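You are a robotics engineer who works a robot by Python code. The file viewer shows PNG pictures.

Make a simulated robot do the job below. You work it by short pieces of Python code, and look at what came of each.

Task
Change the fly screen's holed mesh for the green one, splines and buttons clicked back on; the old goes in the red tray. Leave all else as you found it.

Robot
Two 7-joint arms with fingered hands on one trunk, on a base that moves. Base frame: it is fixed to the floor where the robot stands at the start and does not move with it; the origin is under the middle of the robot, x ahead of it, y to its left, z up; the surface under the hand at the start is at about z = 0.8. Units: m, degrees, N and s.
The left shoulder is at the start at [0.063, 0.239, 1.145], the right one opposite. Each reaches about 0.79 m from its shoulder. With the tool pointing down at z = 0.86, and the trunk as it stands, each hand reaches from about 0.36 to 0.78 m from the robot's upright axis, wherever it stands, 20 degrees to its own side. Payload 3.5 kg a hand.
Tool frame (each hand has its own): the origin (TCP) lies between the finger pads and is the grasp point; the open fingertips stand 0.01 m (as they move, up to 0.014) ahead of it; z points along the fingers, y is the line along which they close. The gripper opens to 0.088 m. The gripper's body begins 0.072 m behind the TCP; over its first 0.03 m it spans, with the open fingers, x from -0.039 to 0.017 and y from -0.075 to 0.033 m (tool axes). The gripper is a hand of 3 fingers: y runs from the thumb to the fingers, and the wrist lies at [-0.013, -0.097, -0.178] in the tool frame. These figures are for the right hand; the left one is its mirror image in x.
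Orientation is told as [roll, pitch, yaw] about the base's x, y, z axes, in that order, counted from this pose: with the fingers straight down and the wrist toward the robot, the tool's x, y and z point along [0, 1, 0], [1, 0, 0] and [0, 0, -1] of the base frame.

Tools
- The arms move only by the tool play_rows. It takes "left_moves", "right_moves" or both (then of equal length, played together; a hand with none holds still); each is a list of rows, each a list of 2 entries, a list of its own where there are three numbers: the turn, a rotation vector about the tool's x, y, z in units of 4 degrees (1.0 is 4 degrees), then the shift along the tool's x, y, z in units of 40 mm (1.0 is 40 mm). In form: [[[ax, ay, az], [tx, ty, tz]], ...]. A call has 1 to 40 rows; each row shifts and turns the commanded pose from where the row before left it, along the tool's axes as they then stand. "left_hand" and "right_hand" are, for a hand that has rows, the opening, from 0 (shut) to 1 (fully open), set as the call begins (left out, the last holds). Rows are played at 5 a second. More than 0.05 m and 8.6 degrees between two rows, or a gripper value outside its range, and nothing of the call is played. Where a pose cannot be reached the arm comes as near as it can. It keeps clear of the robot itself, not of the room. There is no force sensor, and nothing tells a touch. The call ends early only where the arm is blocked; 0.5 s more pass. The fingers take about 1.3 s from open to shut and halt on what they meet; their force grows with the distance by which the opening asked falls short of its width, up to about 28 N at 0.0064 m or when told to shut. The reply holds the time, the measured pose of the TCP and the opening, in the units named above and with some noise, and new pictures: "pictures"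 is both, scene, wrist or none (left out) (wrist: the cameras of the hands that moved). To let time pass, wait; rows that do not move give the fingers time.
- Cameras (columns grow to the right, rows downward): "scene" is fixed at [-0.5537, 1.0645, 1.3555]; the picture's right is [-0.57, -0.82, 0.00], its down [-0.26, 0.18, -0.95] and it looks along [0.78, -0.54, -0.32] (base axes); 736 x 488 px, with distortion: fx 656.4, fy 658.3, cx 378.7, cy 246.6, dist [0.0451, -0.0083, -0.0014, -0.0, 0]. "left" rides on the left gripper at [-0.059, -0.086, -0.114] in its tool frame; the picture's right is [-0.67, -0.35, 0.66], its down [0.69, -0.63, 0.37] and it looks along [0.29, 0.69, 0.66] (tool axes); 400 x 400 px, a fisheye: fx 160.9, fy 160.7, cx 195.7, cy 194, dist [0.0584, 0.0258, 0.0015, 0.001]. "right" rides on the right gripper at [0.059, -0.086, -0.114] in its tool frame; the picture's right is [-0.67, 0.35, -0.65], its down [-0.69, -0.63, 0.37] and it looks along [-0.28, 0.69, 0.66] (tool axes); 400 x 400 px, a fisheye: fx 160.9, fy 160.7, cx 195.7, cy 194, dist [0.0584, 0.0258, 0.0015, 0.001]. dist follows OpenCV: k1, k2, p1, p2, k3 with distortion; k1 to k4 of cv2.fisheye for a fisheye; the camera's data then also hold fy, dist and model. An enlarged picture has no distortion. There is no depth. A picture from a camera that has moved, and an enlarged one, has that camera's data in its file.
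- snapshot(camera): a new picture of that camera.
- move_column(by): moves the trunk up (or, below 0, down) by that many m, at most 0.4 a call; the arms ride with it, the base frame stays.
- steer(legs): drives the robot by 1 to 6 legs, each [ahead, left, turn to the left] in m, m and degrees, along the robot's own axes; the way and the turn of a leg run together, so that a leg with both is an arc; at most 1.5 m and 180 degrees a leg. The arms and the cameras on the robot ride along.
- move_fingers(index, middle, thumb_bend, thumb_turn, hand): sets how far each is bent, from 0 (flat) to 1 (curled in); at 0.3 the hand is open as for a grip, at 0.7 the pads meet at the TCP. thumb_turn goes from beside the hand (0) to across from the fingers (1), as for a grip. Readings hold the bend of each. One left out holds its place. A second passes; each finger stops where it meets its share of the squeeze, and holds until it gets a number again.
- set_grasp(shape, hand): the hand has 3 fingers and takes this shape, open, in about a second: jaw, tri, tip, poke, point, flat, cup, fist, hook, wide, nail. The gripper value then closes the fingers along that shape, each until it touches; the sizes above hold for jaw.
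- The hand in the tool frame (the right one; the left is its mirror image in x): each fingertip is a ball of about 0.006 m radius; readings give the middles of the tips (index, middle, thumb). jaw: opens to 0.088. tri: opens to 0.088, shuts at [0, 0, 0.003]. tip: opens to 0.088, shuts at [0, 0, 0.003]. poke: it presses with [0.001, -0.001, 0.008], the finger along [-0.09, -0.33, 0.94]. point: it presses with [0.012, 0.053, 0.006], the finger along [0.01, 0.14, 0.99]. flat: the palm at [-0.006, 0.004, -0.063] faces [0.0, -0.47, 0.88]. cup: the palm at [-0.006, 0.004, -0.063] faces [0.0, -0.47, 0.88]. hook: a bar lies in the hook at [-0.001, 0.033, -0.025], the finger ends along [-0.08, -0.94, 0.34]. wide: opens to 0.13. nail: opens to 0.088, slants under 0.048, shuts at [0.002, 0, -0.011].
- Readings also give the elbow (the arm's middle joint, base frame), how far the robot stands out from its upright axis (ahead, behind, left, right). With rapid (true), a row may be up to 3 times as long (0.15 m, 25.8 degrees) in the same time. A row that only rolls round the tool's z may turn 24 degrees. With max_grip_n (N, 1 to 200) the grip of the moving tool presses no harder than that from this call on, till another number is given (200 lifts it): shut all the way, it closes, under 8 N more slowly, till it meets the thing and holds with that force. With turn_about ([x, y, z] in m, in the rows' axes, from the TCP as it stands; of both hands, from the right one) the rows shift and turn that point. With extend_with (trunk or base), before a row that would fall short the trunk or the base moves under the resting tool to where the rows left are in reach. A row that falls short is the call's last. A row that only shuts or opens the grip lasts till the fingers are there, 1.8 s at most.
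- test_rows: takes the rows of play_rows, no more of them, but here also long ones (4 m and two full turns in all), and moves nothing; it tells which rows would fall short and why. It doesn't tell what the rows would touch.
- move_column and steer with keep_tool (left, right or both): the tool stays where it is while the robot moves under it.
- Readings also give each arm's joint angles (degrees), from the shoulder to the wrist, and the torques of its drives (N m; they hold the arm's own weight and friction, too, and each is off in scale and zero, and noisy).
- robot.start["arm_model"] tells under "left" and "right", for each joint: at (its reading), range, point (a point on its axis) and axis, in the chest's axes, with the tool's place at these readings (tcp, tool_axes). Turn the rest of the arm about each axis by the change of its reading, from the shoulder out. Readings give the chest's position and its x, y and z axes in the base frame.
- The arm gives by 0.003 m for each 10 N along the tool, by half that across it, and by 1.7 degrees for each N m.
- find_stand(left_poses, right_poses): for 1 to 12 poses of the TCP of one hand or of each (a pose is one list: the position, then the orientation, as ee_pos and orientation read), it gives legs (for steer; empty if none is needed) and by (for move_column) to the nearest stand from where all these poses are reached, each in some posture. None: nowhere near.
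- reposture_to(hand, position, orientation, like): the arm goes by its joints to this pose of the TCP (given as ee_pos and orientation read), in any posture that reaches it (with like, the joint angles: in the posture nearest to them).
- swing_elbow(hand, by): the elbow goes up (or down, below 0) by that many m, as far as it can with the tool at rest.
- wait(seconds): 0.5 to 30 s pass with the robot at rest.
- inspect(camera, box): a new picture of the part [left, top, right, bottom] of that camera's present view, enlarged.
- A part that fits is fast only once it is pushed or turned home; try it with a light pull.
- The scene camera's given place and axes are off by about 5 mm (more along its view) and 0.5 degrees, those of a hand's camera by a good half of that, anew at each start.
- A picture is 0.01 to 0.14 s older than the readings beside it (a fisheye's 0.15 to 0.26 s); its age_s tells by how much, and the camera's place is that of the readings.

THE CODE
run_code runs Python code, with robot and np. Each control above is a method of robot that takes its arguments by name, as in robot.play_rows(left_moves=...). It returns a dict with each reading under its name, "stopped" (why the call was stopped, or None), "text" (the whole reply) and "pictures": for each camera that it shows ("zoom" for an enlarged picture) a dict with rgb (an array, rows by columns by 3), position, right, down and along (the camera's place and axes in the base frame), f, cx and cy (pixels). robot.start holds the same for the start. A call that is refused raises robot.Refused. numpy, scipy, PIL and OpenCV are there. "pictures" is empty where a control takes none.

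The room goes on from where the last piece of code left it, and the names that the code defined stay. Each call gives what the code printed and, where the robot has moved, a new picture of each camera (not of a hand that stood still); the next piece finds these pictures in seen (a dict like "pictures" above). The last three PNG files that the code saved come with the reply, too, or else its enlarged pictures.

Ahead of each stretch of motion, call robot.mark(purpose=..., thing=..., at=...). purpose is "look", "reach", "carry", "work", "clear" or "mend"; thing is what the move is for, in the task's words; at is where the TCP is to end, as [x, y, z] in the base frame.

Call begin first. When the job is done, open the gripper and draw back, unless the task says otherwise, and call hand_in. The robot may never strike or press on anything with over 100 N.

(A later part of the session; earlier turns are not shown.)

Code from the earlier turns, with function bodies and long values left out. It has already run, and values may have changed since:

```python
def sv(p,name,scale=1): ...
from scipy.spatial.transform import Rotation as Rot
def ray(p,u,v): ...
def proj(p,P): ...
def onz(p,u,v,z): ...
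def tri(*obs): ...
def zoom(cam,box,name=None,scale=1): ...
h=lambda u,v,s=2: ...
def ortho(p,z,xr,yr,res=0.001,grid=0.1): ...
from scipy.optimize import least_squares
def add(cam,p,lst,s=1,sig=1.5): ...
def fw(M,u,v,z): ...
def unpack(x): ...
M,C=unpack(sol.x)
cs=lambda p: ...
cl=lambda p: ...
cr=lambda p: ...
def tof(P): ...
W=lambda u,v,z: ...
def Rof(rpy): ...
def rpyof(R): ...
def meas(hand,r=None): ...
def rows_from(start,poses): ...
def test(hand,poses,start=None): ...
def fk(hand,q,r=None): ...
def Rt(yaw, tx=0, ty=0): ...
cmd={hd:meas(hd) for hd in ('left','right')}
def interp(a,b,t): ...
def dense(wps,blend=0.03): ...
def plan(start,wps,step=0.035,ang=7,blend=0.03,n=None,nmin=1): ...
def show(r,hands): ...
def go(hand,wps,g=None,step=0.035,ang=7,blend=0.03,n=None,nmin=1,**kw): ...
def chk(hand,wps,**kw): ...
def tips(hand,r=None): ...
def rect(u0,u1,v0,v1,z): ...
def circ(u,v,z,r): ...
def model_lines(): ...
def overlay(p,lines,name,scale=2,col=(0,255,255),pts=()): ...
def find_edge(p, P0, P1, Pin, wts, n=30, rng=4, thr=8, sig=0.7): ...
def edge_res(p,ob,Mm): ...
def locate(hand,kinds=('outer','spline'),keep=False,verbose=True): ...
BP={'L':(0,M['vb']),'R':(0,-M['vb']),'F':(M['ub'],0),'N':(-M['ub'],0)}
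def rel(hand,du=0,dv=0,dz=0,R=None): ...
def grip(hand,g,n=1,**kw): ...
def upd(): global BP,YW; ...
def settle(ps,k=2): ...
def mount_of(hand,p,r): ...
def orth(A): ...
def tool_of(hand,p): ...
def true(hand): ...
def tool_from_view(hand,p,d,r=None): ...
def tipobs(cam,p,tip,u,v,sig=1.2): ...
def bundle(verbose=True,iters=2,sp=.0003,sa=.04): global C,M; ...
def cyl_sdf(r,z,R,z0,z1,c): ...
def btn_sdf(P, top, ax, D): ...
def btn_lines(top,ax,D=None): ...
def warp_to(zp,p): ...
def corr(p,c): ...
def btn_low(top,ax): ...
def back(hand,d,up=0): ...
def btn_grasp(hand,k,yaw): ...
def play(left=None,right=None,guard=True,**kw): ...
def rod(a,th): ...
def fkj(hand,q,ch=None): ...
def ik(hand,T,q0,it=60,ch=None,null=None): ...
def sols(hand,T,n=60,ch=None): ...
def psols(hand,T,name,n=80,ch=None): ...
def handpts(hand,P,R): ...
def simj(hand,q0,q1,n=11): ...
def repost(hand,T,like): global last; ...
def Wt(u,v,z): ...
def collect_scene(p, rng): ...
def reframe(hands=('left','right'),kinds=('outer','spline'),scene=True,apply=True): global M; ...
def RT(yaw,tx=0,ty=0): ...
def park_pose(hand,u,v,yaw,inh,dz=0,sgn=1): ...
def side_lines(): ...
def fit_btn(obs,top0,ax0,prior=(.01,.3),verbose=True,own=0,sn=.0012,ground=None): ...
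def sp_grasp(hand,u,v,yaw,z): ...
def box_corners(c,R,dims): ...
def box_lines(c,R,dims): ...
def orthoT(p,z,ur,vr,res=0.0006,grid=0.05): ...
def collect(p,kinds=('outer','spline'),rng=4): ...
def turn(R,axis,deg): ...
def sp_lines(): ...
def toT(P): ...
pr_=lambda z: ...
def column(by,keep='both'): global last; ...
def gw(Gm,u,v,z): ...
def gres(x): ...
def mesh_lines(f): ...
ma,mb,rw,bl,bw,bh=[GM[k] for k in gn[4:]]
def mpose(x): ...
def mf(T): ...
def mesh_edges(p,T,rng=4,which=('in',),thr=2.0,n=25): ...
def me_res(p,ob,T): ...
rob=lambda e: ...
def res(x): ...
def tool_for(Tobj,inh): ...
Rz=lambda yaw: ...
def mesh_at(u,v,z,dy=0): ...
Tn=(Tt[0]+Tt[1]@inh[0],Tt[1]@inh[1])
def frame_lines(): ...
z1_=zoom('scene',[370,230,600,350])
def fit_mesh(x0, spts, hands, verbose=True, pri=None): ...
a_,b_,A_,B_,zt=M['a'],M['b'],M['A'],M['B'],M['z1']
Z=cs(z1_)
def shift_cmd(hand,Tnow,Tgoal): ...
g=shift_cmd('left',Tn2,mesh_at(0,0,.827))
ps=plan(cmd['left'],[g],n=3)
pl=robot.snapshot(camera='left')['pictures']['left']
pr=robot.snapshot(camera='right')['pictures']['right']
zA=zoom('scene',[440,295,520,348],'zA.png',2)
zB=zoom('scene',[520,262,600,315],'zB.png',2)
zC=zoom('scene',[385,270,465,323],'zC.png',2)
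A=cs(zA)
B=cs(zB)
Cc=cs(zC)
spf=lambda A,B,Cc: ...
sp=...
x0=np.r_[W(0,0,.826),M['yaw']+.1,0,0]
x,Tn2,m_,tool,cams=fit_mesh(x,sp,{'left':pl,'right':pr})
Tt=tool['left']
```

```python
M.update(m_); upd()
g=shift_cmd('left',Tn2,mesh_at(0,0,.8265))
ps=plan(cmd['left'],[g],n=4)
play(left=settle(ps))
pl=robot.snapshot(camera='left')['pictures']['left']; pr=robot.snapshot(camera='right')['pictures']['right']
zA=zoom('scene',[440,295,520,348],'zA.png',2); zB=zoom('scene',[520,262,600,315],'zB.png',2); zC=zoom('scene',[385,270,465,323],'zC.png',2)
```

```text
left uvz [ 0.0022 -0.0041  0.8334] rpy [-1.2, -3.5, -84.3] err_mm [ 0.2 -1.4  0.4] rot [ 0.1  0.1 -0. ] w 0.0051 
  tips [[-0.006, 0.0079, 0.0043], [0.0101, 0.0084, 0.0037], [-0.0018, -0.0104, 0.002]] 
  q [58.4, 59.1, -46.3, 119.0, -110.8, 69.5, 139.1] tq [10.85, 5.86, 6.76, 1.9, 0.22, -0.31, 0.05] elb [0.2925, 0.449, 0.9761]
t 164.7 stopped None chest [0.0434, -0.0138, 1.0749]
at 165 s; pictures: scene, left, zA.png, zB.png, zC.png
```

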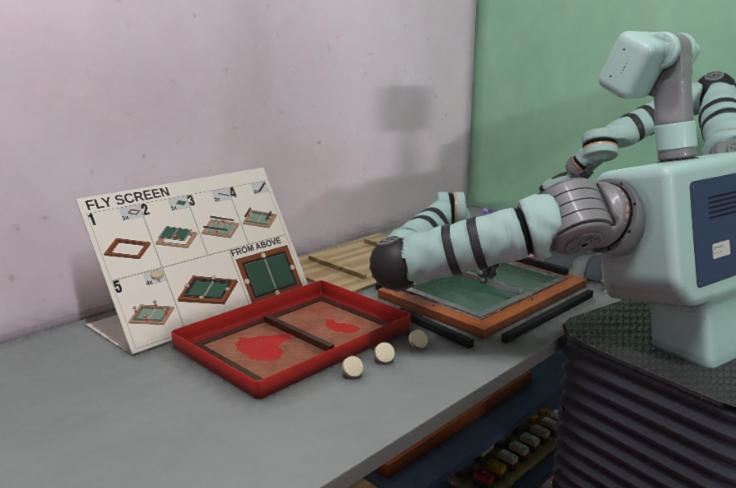

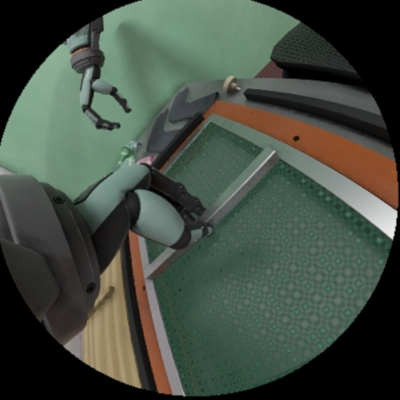

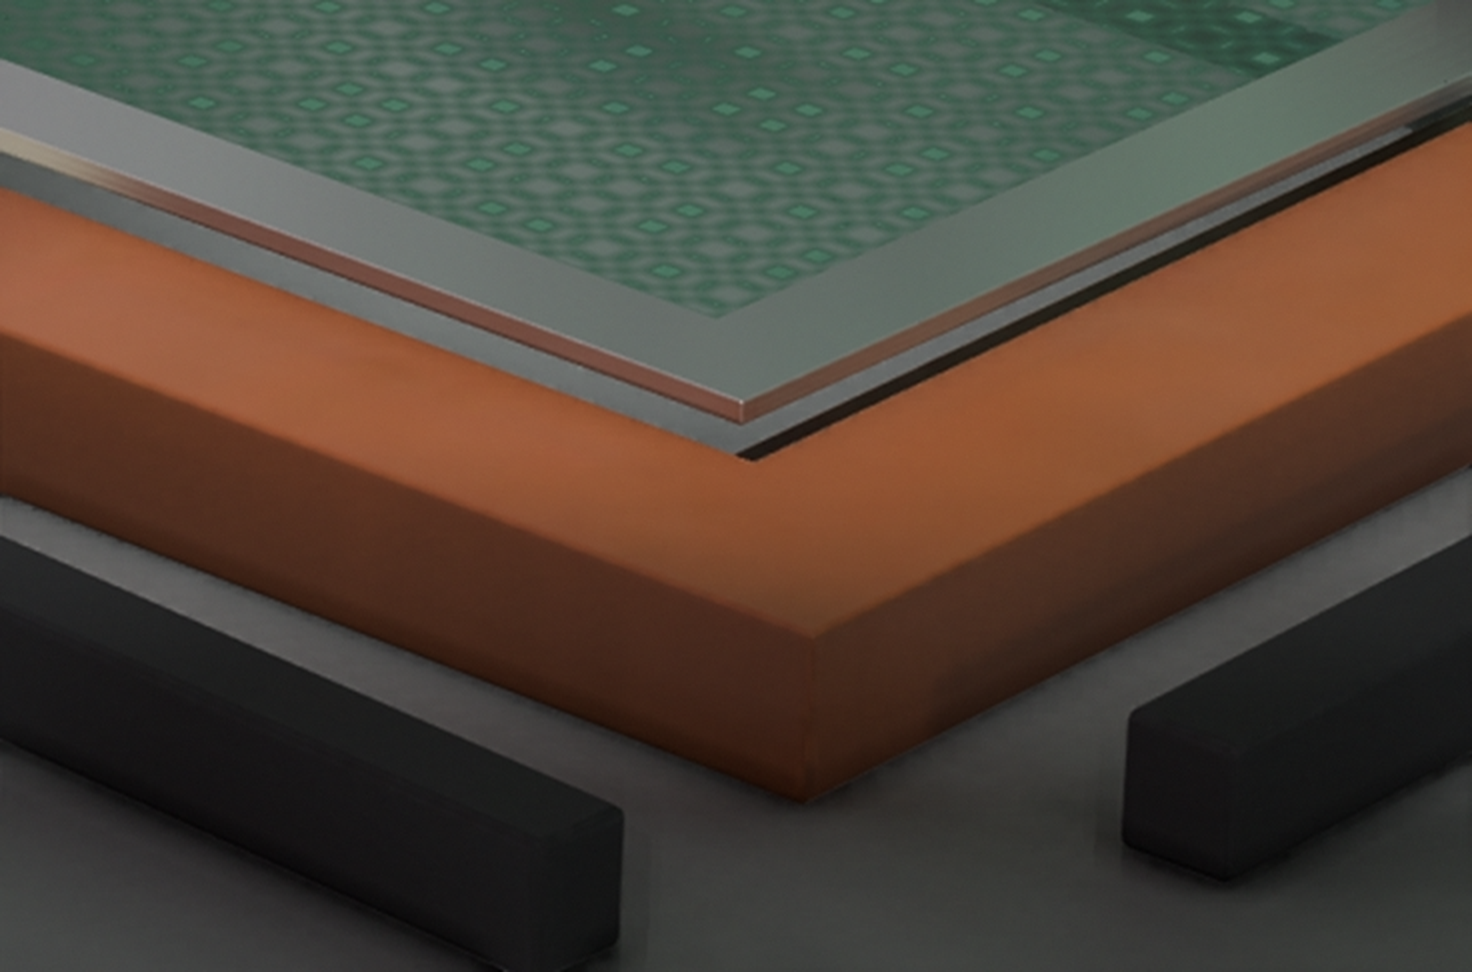

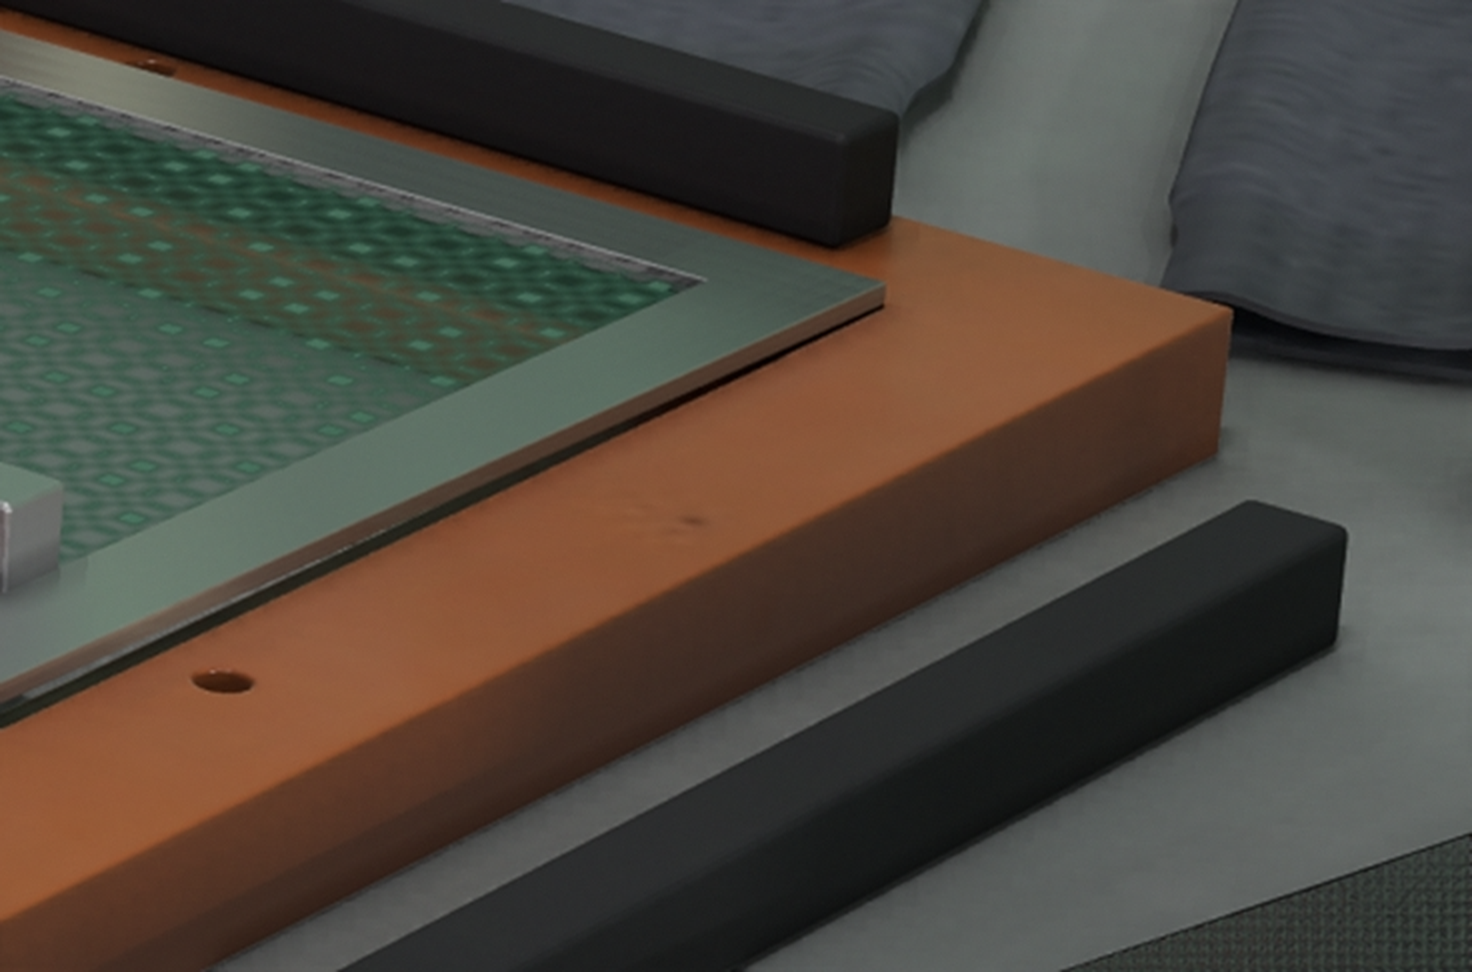

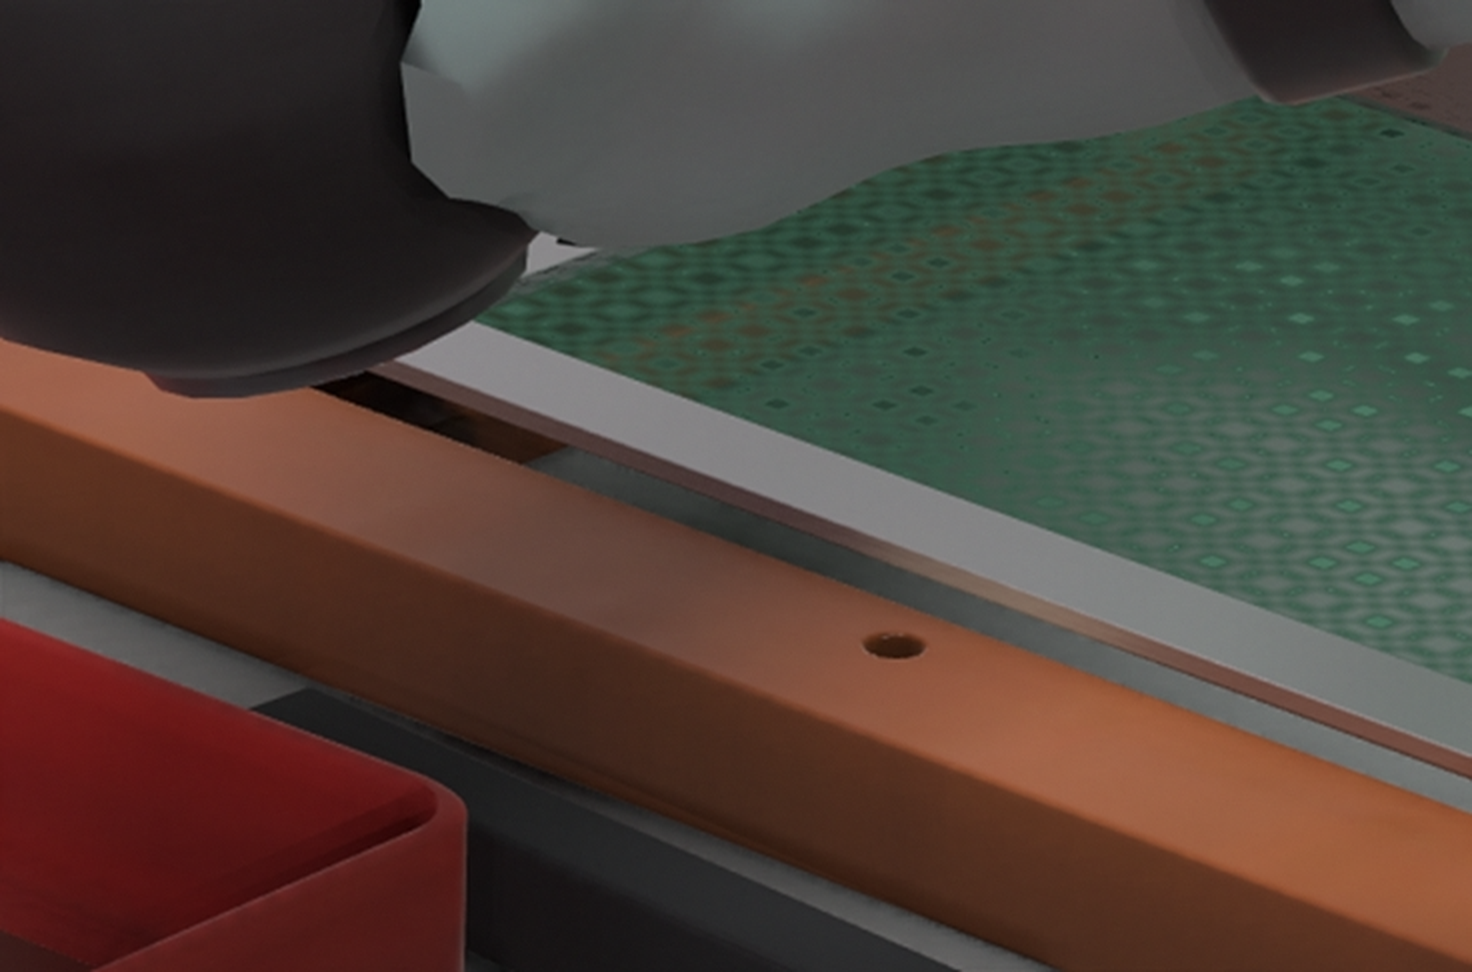

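```python
A=cs(zA);B=cs(zB);Cc=cs(zC)
sp=spf(A,B,Cc)+[(A,h(743,401),'m',(-ma,mb,0),1.5),(A,h(715,320),'m',(-ma+rw,mb-rw,0),2.5),(B,h(885,286),'m',(-ma,-mb,0),1.5),(B,h(708,281),'m',(-ma+rw,-mb+rw,0),2),(B,h(6,507),'m',(-bl,bw,bh),2.5),(B,h(61,485),'m',(-bl,-bw,bh),2.5)]
x0=np.r_[W(0,0,.826),M['yaw'],0,0]
x,Tn2,m_,tool,cams=fit_mesh(x0,sp,{'left':pl,'right':pr})
overlay(cams[0],mesh_lines(mf(Tn2))+frame_lines(),'o2.png',3); overlay(cams[1],mesh_lines(mf(Tn2))+frame_lines(),'o3.png',3); overlay(Cc,mesh_lines(mf(Tn2))+frame_lines(),'o1.png',2)
```

```text
mesh in frame mm [ 0.35 -1.59] z 0.8266 yaw -0.48 tilt [ 0.41 -0.03] frame d [0.01 0.04 0.02]
pts [-0.3 -0.6 -0.1  0.3 -1.7  0.5  1.4 -0.1 -0.3  0.4  1.5  0.2  0.   0.4  0.3 -0.3 -0.3 -0.1 -1.2  0.7  0.4  0.1  0.1 -0.1]
[('left', 88, np.float64(0.1), 57, array([ 0.8, -2.1,  1.5])), ('right', 84, np.float64(0.1), 31, array([-0.1,  0.4, -0.3]))]
at 165 s; pictures: o2.png, o3.png, o1.png
```

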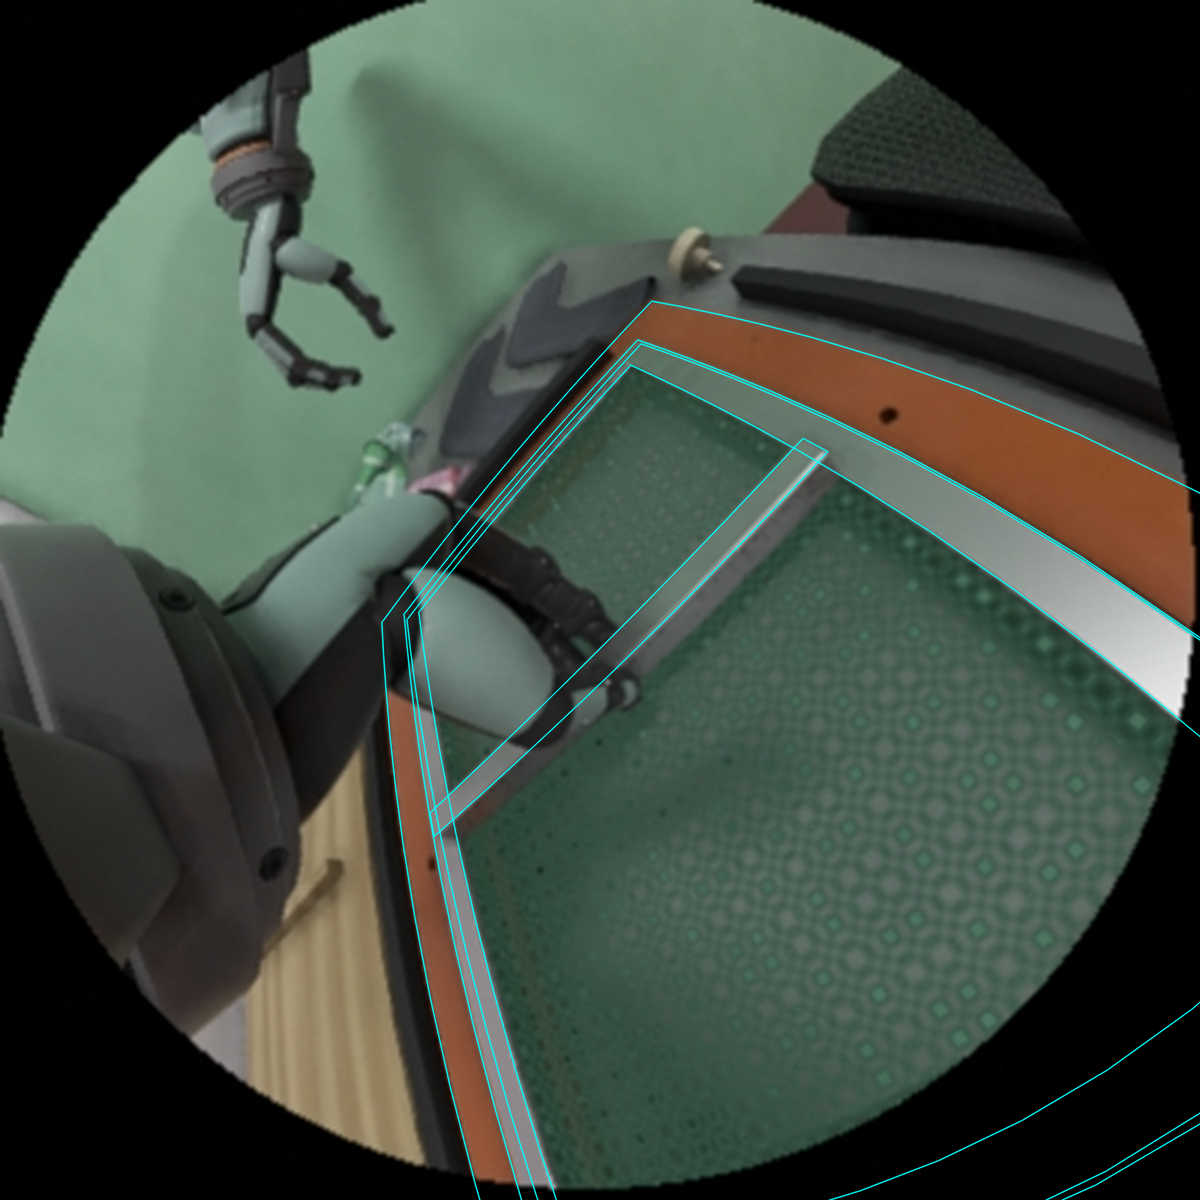

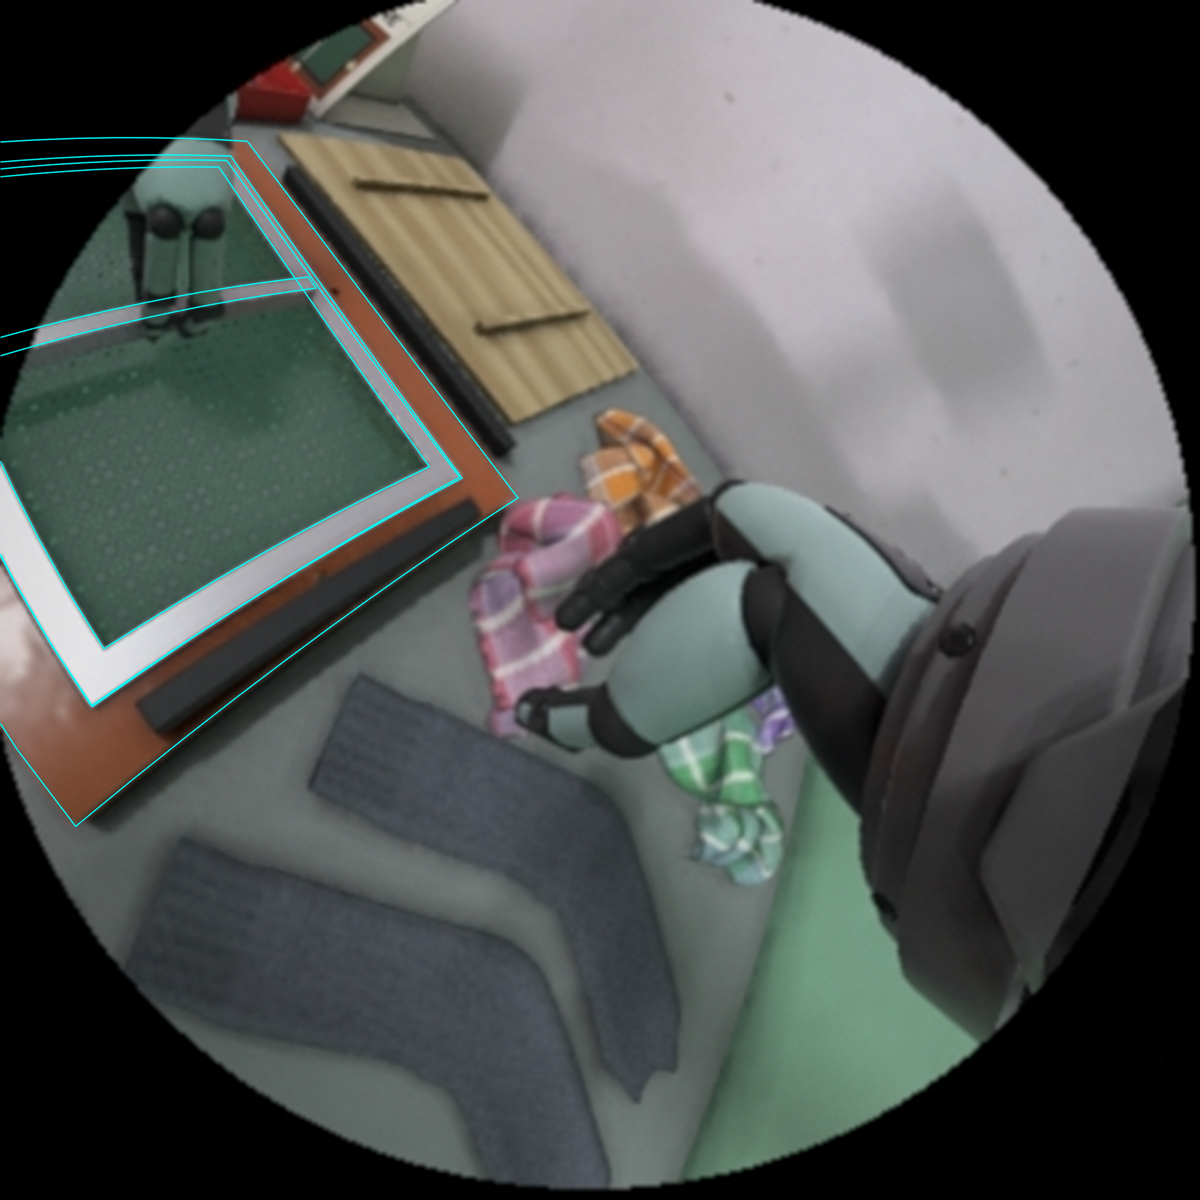

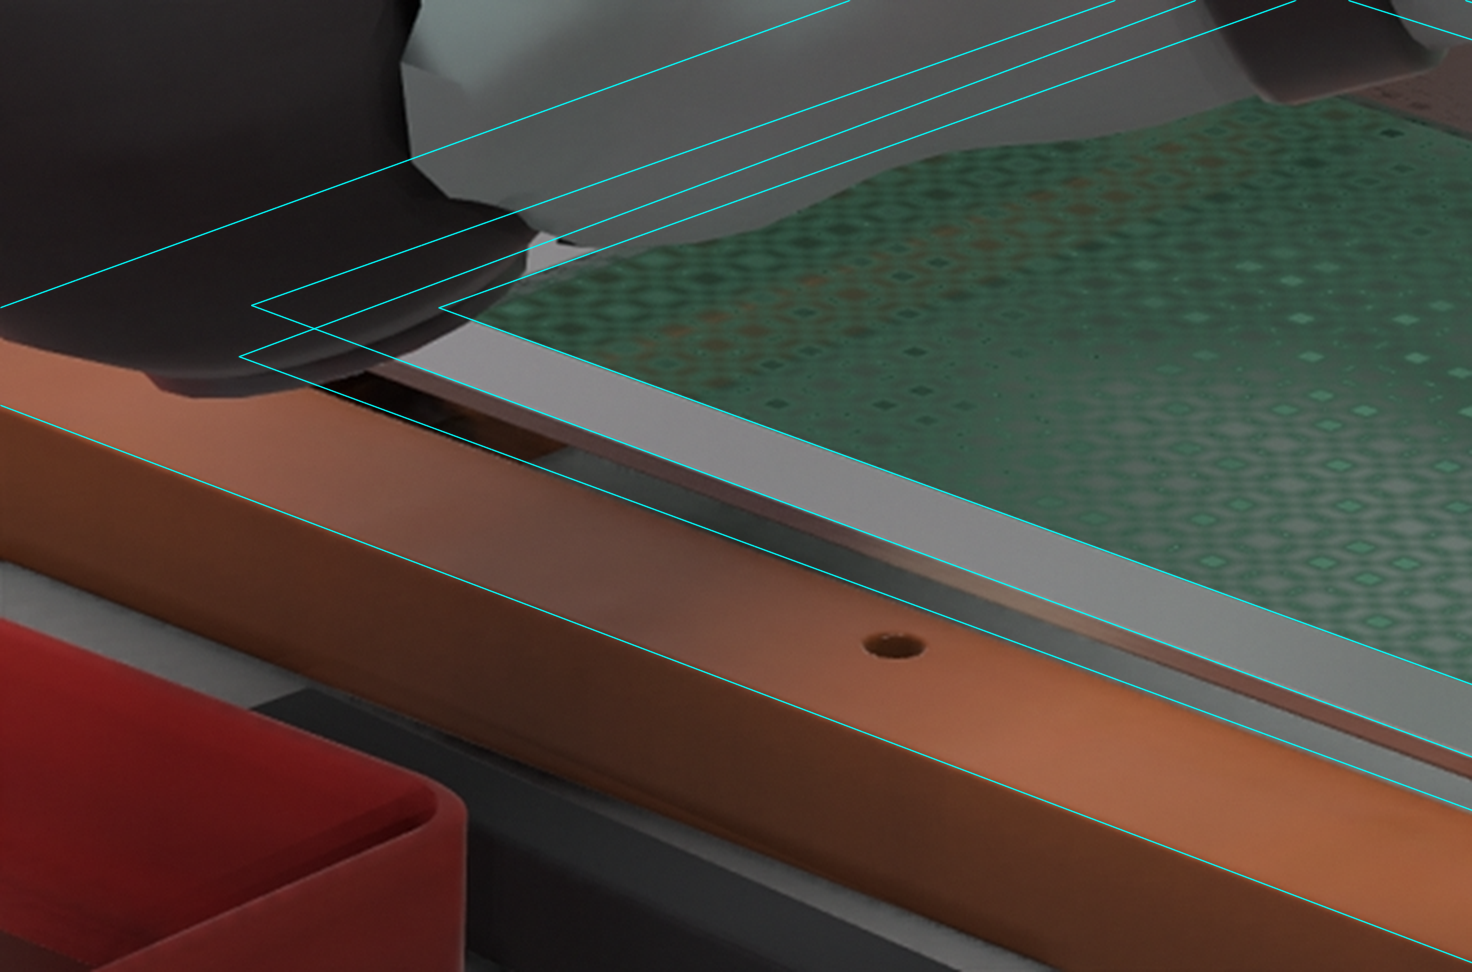

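```python
M.update(m_); upd()
g1=shift_cmd('left',Tn2,mesh_at(0,0.0002,.8262)); g2=shift_cmd('left',Tn2,mesh_at(0,0.0002,.8175))
ps=[g1,g1]+plan(g1,[g2],n=4)
play(left=settle(ps))
pl=robot.snapshot(camera='left')['pictures']['left']; pr=robot.snapshot(camera='right')['pictures']['right']
zA=zoom('scene',[440,295,520,348],'zA.png',2); zB=zoom('scene',[520,262,600,315],'zB.png',2); sv(pr,'r.png',3)
```

```text
left uvz [0.0017 0.0001 0.8329] rpy [-1.0, -3.8, -83.6] err_mm [-0.3  1.   9. ] rot [ 0.2 -0.1  0.2] w 0.0056 
  tips [[-0.0047, 0.0081, 0.0042], [0.0075, 0.0092, 0.0032], [0.0003, -0.0099, 0.0017]] 
  q [57.5, 59.4, -45.9, 118.9, -110.7, 68.7, 139.0] tq [4.63, 5.21, 0.08, 0.28, -0.51, 0.7, -0.08] elb [0.2921, 0.4489, 0.9728]
t 166.4 stopped None chest [0.0419, -0.0139, 1.0756]
at 166 s; pictures: scene, zA.png, zB.png, r.png
```

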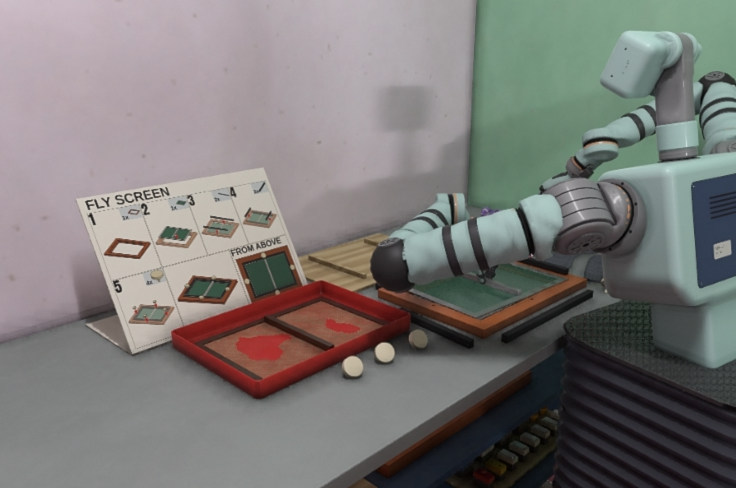

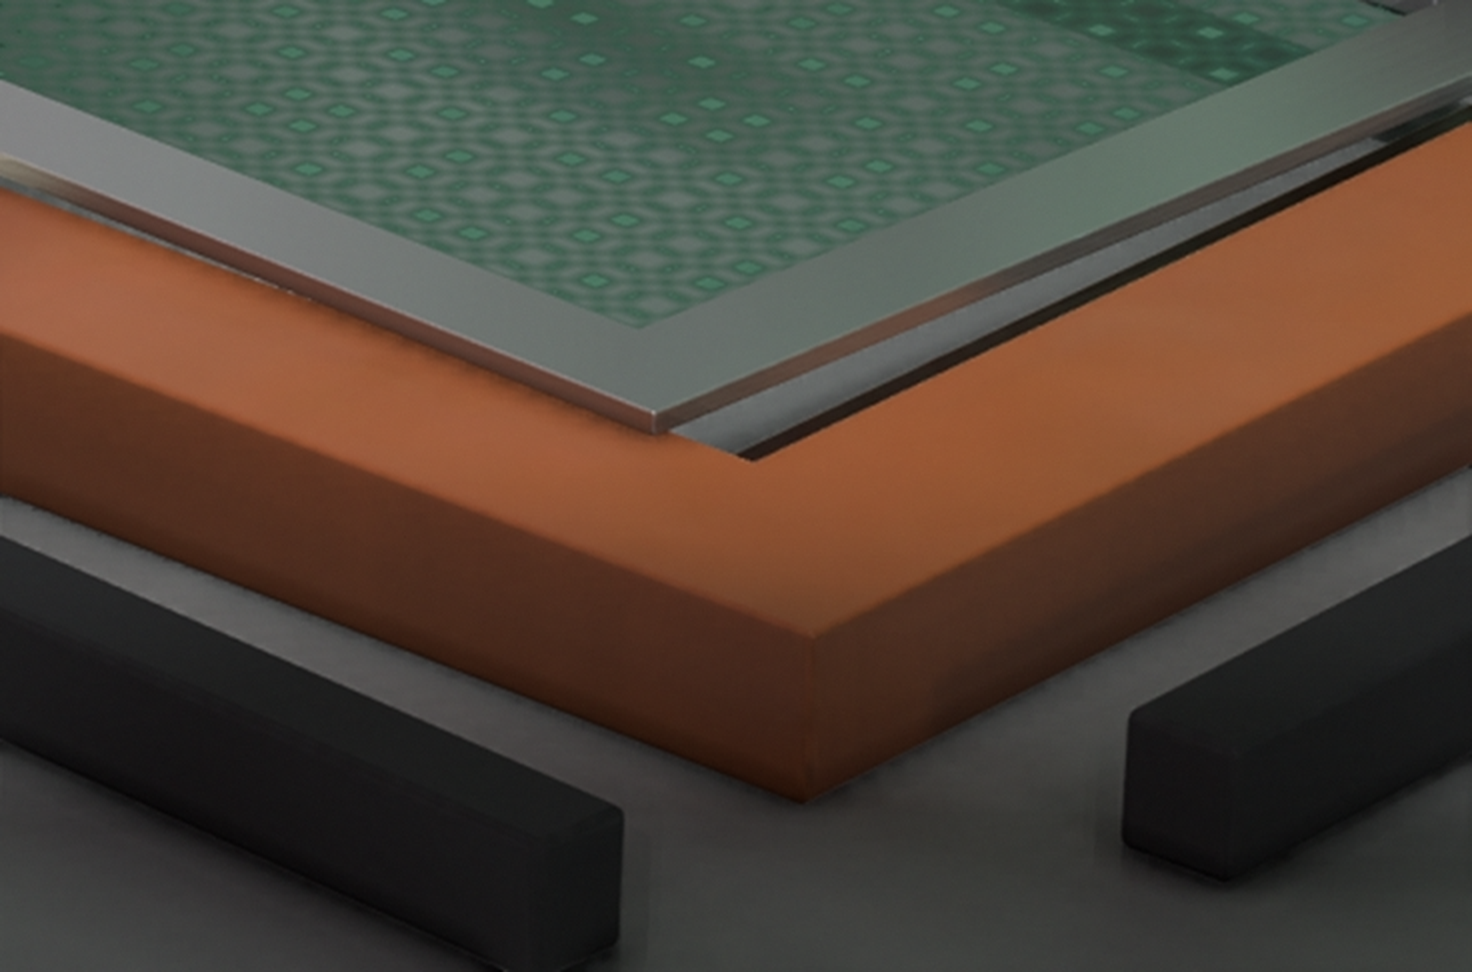

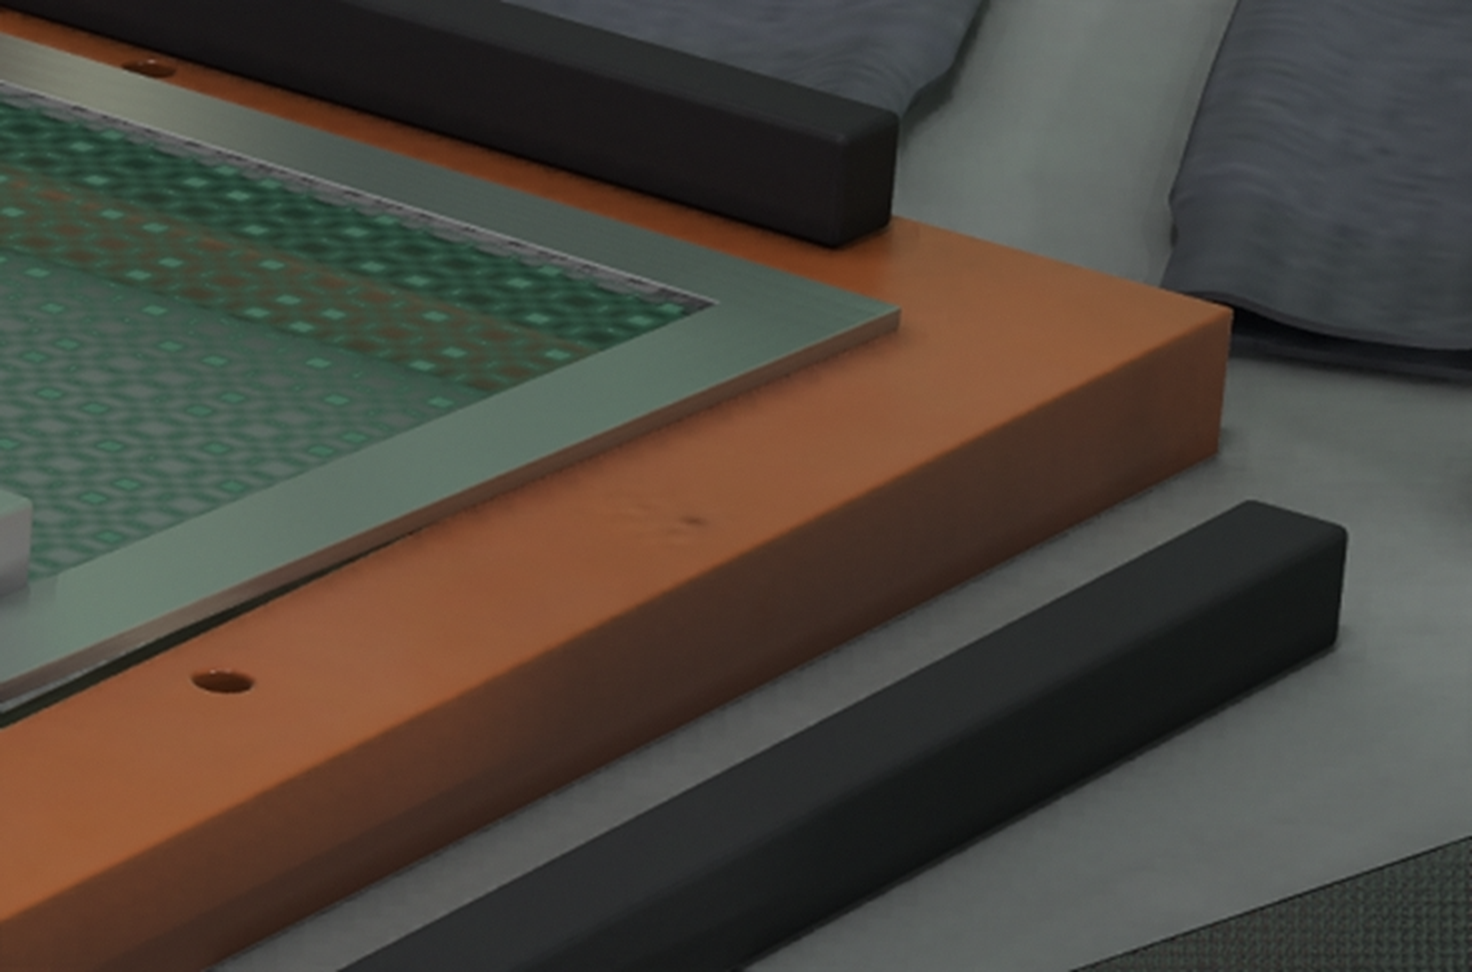

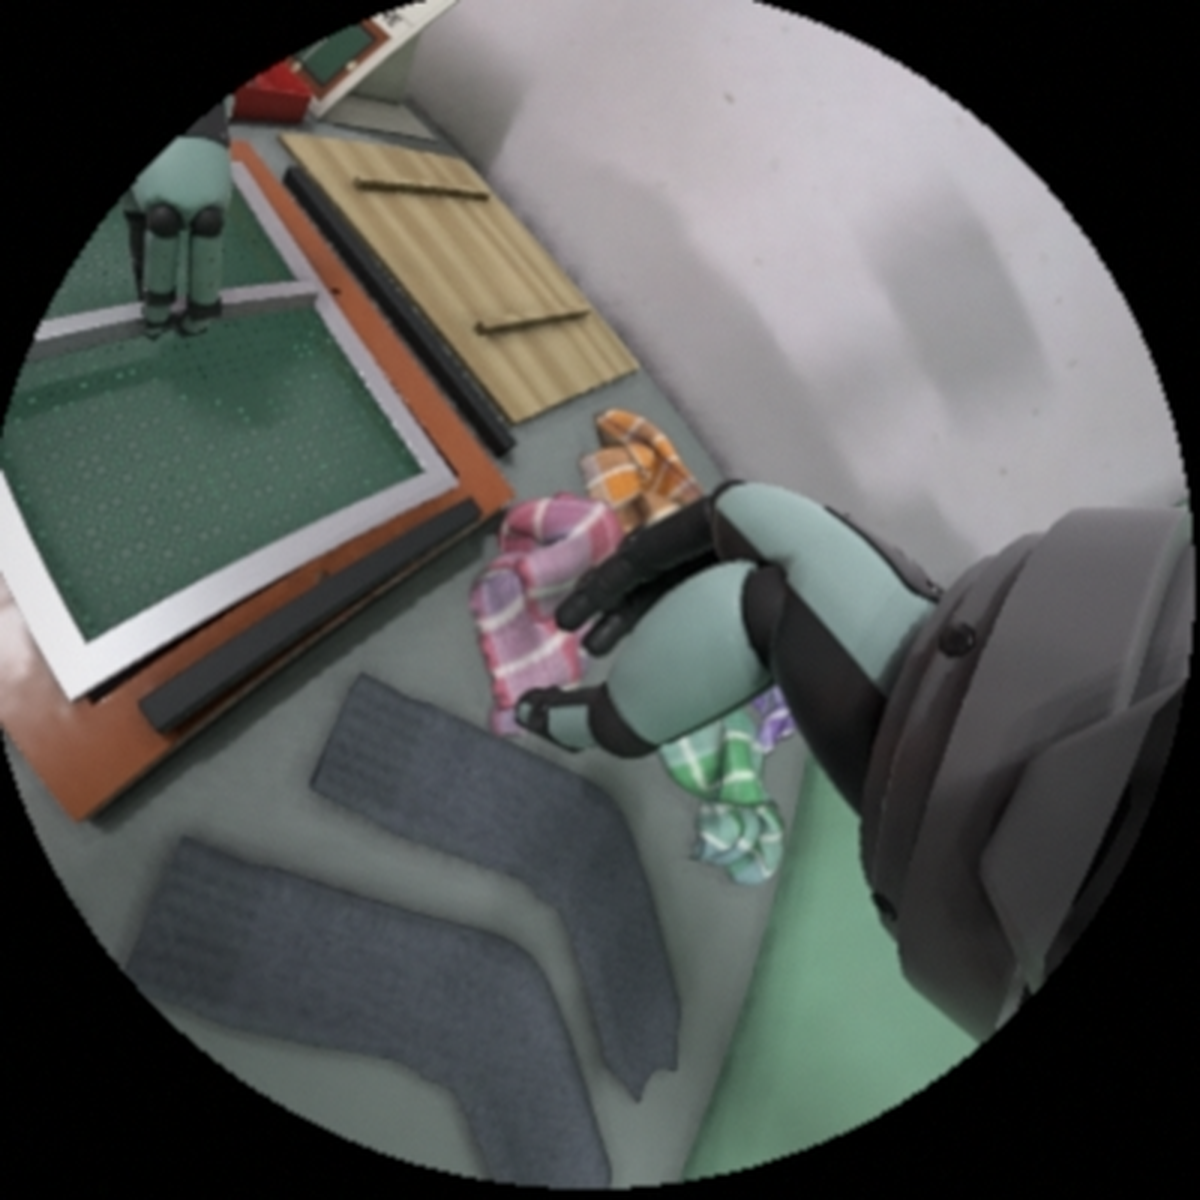

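```python
A=cs(zA);B=cs(zB)
sp=spf(A,B,Cc)+[(A,h(654,413),'m',(-ma,mb,0),1.5),(A,h(640,329),'m',(-ma+rw,mb-rw,0),2.5),(B,h(899,309),'m',(-ma,-mb,0),1.5),(B,h(720,302),'m',(-ma+rw,-mb+rw,0),2)]
x,Tn2,m_,tool,cams=fit_mesh(np.r_[W(0,0,.8245),M['yaw']-.045,0,0],sp,{'left':pl,'right':pr})
def mesh_tilt(u,v,zc,k=1.0,dy=0):
    # near-right corner lowest, its top at zc
    R=Rz(M['yaw']+np.radians(dy))@Rot.from_rotvec([k*.012/.325,-k*.012/.225,0]).as_matrix()
    return (W(u,v,zc+k*.012),R)
Tn_un=(Tn2[0]-[0,0,.0075],Tn2[1])   # where the mesh would be without the arm's give
g1=shift_cmd('left',Tn_un,(Tn2[0]+[0,0,.003],Tn2[1])); g2=shift_cmd('left',Tn_un,mesh_tilt(.005,.005,.829))
print(tof(g1[0]),tof(g2[0]),rpyof(g2[1]))
robot.mark(purpose='mend',thing='green mesh, corner first into the recess',at=[float(v) for v in g2[0]])
ps=plan(cmd['left'],[g1],n=2)+plan(g1,[g2],n=5)
play(left=settle(ps,3),lg=0.0,max_grip_n=15)
pl=robot.snapshot(camera='left')['pictures']['left']; pr=robot.snapshot(camera='right')['pictures']['right']
zA=zoom('scene',[440,295,520,348],'zA.png',2); zB=zoom('scene',[520,262,600,315],'zB.png',2); sv(pr,'r.png',3)
```

```text
mesh in frame mm [ 1.11 -0.34] z 0.8256 yaw -2.78 tilt [ 0.08 -0.03] frame d [-0.02  0.01 -0.  ]
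pts [-0.3 -0.6 -0.1  0.3 -1.7  0.5  1.5 -0.  -0.3  0.4  1.5  0.2  0.3  0.  -0.4 -0.1  0.3  0.1 -1.   0.8]
[('left', 88, np.float64(0.15), 56, array([-0.2, -1.4,  1.5])), ('right', 85, np.float64(0.1), 31, array([-0.1, -0.4, -0.2]))]
[ 0.0018 -0.0009  0.8344] [0.0055 0.0043 0.8468] [  1.8539  -1.9643 -81.1451]
left uvz [0.005  0.0028 0.8454] rpy [1.6, -1.9, -81.3] err_mm [-0.2 -1.5 -1.4] rot [ 0.   0.3 -0.2] w 0.007 
  tips [[-0.0059, 0.0068, 0.0026], [0.0091, 0.0105, 0.0025], [0.0008, -0.0106, 0.0025]] 
  q [59.2, 61.3, -45.5, 122.3, -115.0, 70.1, 144.6] tq [10.99, 5.27, 6.68, 1.52, 0.13, -0.35, 0.05] elb [0.2913, 0.4552, 0.9845]
t 168.5 stopped None chest [0.0441, -0.0146, 1.0755]
at 169 s; pictures: scene, left, zA.png, zB.png, r.png
```

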